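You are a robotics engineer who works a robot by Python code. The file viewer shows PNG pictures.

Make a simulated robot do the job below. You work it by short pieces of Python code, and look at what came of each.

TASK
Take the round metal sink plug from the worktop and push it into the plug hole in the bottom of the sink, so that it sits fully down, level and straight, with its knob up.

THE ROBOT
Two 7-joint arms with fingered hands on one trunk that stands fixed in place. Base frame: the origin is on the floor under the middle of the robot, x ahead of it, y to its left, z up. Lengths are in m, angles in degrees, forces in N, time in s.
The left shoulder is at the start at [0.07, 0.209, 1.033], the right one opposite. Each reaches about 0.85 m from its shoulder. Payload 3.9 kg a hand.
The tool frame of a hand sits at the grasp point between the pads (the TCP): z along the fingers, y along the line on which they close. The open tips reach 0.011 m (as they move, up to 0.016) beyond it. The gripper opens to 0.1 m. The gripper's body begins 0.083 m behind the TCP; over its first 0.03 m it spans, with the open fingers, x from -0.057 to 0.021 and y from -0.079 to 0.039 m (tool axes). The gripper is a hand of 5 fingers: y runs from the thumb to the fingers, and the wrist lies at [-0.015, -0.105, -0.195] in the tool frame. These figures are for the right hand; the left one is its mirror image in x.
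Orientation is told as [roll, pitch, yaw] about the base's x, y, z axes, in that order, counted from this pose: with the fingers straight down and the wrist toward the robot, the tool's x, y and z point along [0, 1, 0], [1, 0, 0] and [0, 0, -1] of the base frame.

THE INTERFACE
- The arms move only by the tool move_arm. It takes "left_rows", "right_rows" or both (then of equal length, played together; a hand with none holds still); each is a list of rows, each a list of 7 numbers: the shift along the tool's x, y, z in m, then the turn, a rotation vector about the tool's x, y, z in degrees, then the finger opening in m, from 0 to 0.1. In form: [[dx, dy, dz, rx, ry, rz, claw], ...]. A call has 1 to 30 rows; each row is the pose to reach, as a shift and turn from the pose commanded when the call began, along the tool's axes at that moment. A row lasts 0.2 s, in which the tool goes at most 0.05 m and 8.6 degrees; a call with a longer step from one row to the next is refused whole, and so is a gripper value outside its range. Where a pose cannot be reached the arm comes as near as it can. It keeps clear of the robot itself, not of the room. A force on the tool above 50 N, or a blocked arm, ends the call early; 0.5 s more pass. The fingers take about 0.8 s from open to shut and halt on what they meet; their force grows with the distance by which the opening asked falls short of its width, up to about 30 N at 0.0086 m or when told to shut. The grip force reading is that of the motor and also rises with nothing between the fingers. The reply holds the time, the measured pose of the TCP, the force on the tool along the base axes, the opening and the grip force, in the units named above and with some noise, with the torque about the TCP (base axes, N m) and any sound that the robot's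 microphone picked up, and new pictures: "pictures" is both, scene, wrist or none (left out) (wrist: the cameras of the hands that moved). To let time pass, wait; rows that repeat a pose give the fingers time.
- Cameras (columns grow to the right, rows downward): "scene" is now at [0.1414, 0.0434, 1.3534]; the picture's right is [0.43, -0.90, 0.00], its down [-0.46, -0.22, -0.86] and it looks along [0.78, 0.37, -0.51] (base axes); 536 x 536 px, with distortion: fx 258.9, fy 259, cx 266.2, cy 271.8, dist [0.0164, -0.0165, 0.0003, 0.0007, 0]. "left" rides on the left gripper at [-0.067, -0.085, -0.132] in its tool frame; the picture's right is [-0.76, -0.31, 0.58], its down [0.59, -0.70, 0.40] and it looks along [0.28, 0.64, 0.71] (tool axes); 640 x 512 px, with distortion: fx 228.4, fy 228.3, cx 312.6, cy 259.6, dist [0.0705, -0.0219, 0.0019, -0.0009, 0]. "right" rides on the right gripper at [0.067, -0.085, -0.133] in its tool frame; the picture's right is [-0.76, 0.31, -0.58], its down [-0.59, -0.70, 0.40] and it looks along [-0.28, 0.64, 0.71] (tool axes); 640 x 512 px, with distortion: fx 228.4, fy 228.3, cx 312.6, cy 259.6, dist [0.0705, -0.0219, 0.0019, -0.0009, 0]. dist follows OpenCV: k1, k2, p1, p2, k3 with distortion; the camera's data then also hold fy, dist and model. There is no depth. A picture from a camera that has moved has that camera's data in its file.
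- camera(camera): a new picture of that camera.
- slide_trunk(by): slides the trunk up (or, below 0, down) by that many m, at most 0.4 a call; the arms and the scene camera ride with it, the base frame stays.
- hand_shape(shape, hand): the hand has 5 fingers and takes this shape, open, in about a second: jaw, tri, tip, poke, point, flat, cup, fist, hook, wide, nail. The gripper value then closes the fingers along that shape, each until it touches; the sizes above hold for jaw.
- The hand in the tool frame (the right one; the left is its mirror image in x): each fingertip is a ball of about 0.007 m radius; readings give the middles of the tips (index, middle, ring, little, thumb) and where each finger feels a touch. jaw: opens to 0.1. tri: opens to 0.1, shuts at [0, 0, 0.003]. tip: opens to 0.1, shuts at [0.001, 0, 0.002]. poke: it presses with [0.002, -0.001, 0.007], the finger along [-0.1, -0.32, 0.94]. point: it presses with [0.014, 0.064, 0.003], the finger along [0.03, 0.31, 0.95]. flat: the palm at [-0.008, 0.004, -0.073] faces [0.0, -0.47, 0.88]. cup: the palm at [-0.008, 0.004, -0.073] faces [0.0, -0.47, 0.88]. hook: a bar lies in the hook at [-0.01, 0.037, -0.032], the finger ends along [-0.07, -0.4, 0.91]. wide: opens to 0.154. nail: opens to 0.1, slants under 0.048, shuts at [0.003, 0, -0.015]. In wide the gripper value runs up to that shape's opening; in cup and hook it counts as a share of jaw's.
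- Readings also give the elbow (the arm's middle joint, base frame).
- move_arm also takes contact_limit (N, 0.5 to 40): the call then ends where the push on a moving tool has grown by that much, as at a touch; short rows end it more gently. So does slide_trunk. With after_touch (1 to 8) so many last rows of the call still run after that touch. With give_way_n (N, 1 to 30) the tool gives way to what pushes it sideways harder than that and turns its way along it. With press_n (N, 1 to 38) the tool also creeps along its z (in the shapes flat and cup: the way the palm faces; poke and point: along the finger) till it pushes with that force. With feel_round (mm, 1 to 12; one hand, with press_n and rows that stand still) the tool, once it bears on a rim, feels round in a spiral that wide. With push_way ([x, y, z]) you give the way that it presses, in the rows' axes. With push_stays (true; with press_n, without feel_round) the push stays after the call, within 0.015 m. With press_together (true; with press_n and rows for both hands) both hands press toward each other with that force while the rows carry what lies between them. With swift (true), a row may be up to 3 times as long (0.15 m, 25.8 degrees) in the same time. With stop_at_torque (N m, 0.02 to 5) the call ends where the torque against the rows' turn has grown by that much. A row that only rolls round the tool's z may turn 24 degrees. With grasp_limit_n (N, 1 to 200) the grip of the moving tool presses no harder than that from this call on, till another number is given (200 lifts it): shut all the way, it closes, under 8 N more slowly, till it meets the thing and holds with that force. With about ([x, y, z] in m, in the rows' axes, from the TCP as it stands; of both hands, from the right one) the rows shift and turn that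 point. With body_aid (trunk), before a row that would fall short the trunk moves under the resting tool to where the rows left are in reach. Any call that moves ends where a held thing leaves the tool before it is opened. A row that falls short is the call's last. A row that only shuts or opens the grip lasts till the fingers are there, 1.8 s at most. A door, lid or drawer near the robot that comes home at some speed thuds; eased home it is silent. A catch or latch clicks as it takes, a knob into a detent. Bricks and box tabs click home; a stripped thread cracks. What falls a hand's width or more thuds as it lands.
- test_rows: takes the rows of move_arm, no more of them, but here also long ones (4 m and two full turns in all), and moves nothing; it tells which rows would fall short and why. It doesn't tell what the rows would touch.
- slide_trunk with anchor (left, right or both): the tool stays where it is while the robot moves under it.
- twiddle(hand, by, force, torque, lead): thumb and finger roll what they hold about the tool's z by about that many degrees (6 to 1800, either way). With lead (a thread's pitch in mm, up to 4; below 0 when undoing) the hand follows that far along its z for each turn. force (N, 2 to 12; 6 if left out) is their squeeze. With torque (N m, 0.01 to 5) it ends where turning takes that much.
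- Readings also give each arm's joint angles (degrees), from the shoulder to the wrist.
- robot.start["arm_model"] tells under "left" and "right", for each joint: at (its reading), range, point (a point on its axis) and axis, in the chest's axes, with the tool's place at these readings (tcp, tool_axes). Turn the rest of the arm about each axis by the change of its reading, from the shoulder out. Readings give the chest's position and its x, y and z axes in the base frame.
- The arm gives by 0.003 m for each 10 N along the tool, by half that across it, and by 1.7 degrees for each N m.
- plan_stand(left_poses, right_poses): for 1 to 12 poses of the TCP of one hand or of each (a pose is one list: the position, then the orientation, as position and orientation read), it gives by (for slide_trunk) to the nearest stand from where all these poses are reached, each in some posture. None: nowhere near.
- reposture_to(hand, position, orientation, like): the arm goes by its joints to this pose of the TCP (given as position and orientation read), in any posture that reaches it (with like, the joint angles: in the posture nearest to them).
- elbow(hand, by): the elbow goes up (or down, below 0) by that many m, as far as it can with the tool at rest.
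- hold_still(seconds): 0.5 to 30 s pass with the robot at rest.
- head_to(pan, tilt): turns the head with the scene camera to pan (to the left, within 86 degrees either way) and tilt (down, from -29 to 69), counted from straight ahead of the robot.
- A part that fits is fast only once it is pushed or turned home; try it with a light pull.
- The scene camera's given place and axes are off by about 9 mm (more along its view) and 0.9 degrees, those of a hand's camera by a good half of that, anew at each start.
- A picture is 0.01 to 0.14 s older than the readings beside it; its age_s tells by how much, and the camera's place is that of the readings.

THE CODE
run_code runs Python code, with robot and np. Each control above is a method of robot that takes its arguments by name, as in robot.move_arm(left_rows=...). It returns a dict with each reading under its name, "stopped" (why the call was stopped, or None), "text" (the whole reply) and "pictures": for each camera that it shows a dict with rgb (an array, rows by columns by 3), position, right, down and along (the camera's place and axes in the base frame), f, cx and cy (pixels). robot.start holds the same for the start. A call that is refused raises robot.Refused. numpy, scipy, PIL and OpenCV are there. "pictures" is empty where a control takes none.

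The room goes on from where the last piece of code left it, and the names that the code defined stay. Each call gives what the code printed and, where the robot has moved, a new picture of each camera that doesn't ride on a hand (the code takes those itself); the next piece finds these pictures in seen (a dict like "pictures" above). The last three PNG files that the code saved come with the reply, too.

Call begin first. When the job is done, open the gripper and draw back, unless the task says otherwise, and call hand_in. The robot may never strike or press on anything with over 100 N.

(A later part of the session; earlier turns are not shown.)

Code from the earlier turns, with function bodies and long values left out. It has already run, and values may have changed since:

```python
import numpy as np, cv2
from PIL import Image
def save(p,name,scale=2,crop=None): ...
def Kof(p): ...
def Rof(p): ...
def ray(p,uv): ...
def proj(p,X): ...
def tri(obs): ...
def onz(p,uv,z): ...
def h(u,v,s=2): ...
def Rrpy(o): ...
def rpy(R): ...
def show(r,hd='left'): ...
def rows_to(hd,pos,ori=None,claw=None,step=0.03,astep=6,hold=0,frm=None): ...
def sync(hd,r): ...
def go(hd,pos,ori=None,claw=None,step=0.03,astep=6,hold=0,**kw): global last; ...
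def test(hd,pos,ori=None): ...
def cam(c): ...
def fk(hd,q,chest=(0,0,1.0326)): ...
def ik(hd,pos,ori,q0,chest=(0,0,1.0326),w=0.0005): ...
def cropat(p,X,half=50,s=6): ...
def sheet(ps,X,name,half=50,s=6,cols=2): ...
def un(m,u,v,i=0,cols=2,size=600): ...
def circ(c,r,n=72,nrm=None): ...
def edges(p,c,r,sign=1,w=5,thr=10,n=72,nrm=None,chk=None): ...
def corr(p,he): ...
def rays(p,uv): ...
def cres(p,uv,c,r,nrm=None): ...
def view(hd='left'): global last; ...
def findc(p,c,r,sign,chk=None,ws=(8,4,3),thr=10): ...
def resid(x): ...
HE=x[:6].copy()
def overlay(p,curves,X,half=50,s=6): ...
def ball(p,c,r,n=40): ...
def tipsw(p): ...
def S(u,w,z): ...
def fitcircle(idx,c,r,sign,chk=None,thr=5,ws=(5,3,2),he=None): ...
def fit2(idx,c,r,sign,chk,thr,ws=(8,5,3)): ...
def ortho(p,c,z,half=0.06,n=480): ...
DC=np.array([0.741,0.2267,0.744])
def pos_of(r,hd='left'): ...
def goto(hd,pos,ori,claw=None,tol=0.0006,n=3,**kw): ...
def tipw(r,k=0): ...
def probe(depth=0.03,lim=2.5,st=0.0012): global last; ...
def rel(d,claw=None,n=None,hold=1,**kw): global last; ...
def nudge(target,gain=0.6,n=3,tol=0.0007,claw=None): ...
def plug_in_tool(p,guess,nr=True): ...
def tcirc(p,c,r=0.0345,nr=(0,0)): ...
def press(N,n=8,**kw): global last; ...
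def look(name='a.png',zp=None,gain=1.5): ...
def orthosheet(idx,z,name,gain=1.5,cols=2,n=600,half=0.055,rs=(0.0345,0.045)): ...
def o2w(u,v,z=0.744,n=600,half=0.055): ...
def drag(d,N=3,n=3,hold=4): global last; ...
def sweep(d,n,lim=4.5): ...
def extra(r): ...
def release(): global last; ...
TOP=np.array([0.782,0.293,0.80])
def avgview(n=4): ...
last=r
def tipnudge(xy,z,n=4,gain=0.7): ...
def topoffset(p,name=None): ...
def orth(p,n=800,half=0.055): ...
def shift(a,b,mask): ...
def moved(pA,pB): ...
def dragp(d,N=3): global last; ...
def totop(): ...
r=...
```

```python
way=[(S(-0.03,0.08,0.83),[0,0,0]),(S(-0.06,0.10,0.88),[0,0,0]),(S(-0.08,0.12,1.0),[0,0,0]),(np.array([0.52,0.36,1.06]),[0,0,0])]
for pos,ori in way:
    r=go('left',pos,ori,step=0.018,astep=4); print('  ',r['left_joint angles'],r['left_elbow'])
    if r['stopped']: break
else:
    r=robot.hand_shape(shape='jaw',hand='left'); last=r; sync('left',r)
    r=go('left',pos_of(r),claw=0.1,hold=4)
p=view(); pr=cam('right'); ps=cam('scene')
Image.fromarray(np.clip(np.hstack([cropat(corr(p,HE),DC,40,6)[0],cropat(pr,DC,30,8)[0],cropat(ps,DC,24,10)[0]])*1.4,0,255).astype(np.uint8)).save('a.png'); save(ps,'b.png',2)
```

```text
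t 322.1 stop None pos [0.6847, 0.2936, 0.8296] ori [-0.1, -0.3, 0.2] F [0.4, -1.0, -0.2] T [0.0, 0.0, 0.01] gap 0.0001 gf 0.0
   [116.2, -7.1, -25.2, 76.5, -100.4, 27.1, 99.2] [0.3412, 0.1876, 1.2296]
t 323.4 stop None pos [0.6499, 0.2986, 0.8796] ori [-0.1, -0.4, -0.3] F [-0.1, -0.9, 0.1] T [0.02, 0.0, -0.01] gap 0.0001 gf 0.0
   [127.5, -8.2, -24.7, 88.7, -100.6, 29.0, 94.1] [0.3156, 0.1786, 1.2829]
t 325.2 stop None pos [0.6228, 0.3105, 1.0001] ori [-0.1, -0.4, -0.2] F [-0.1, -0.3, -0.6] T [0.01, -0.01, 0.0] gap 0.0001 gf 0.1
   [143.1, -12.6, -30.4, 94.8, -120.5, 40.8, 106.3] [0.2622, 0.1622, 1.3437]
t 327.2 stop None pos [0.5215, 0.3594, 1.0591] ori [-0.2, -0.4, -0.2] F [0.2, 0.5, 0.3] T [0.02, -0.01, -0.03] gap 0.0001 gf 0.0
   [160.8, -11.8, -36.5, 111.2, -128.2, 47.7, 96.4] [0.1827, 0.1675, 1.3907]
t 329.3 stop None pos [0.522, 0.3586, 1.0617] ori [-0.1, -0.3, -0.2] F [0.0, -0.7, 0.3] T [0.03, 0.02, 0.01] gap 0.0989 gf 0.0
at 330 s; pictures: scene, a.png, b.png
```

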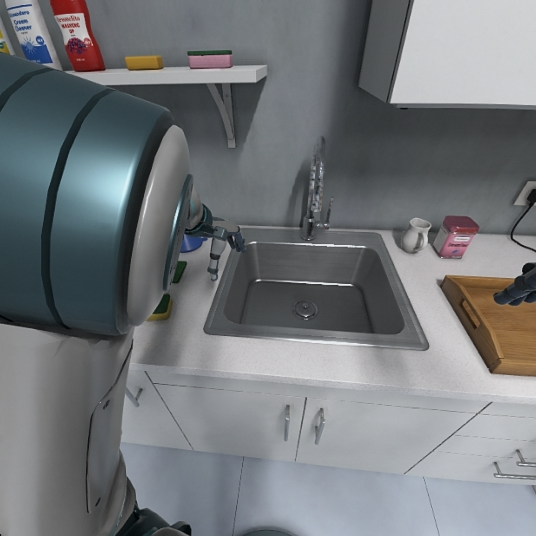

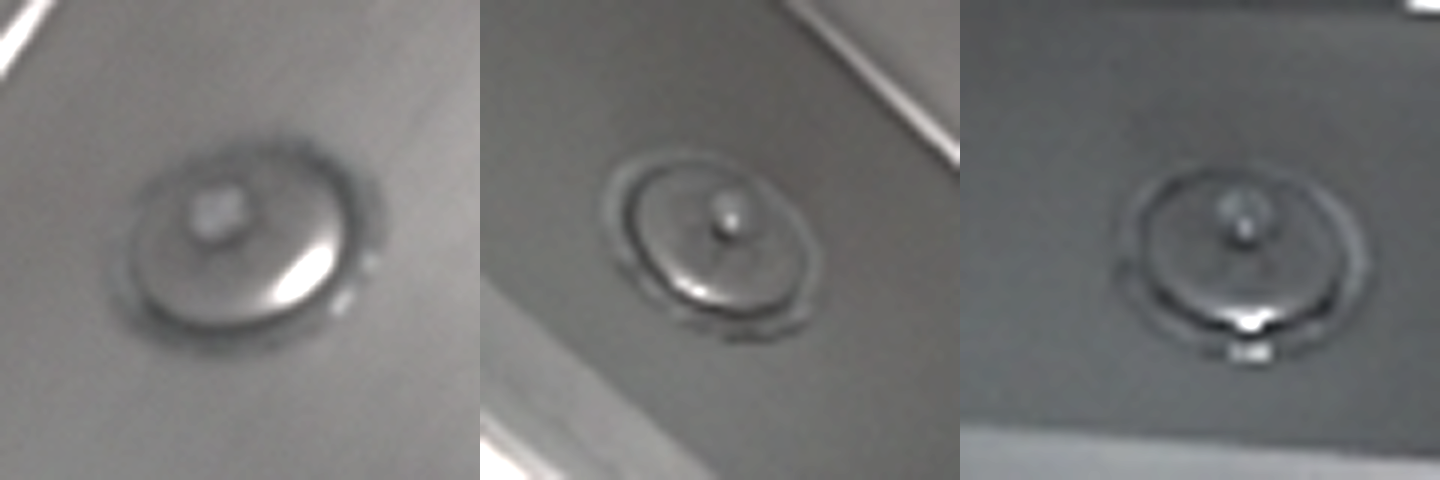

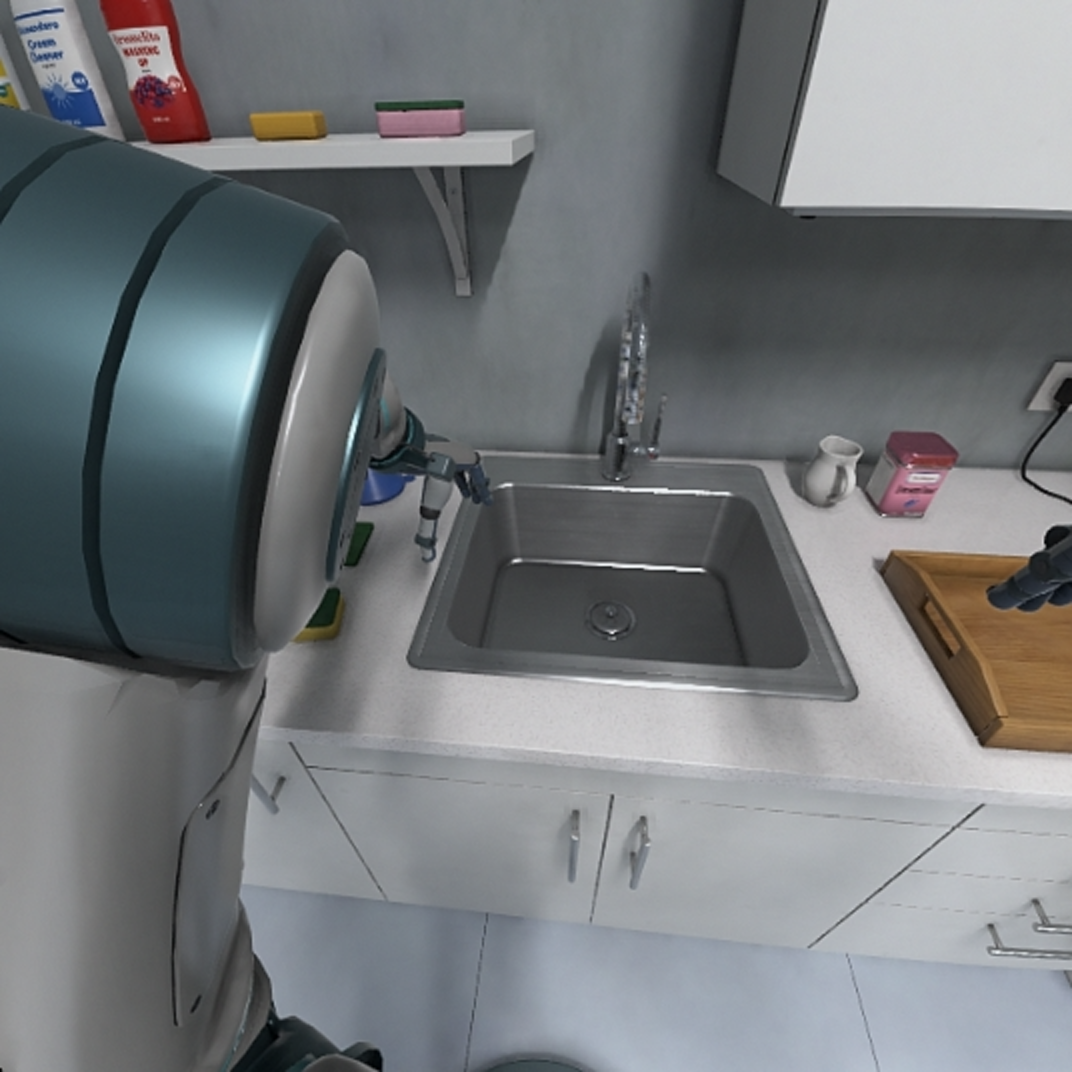

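Request:
hand_in()

```text
Handed in.
```

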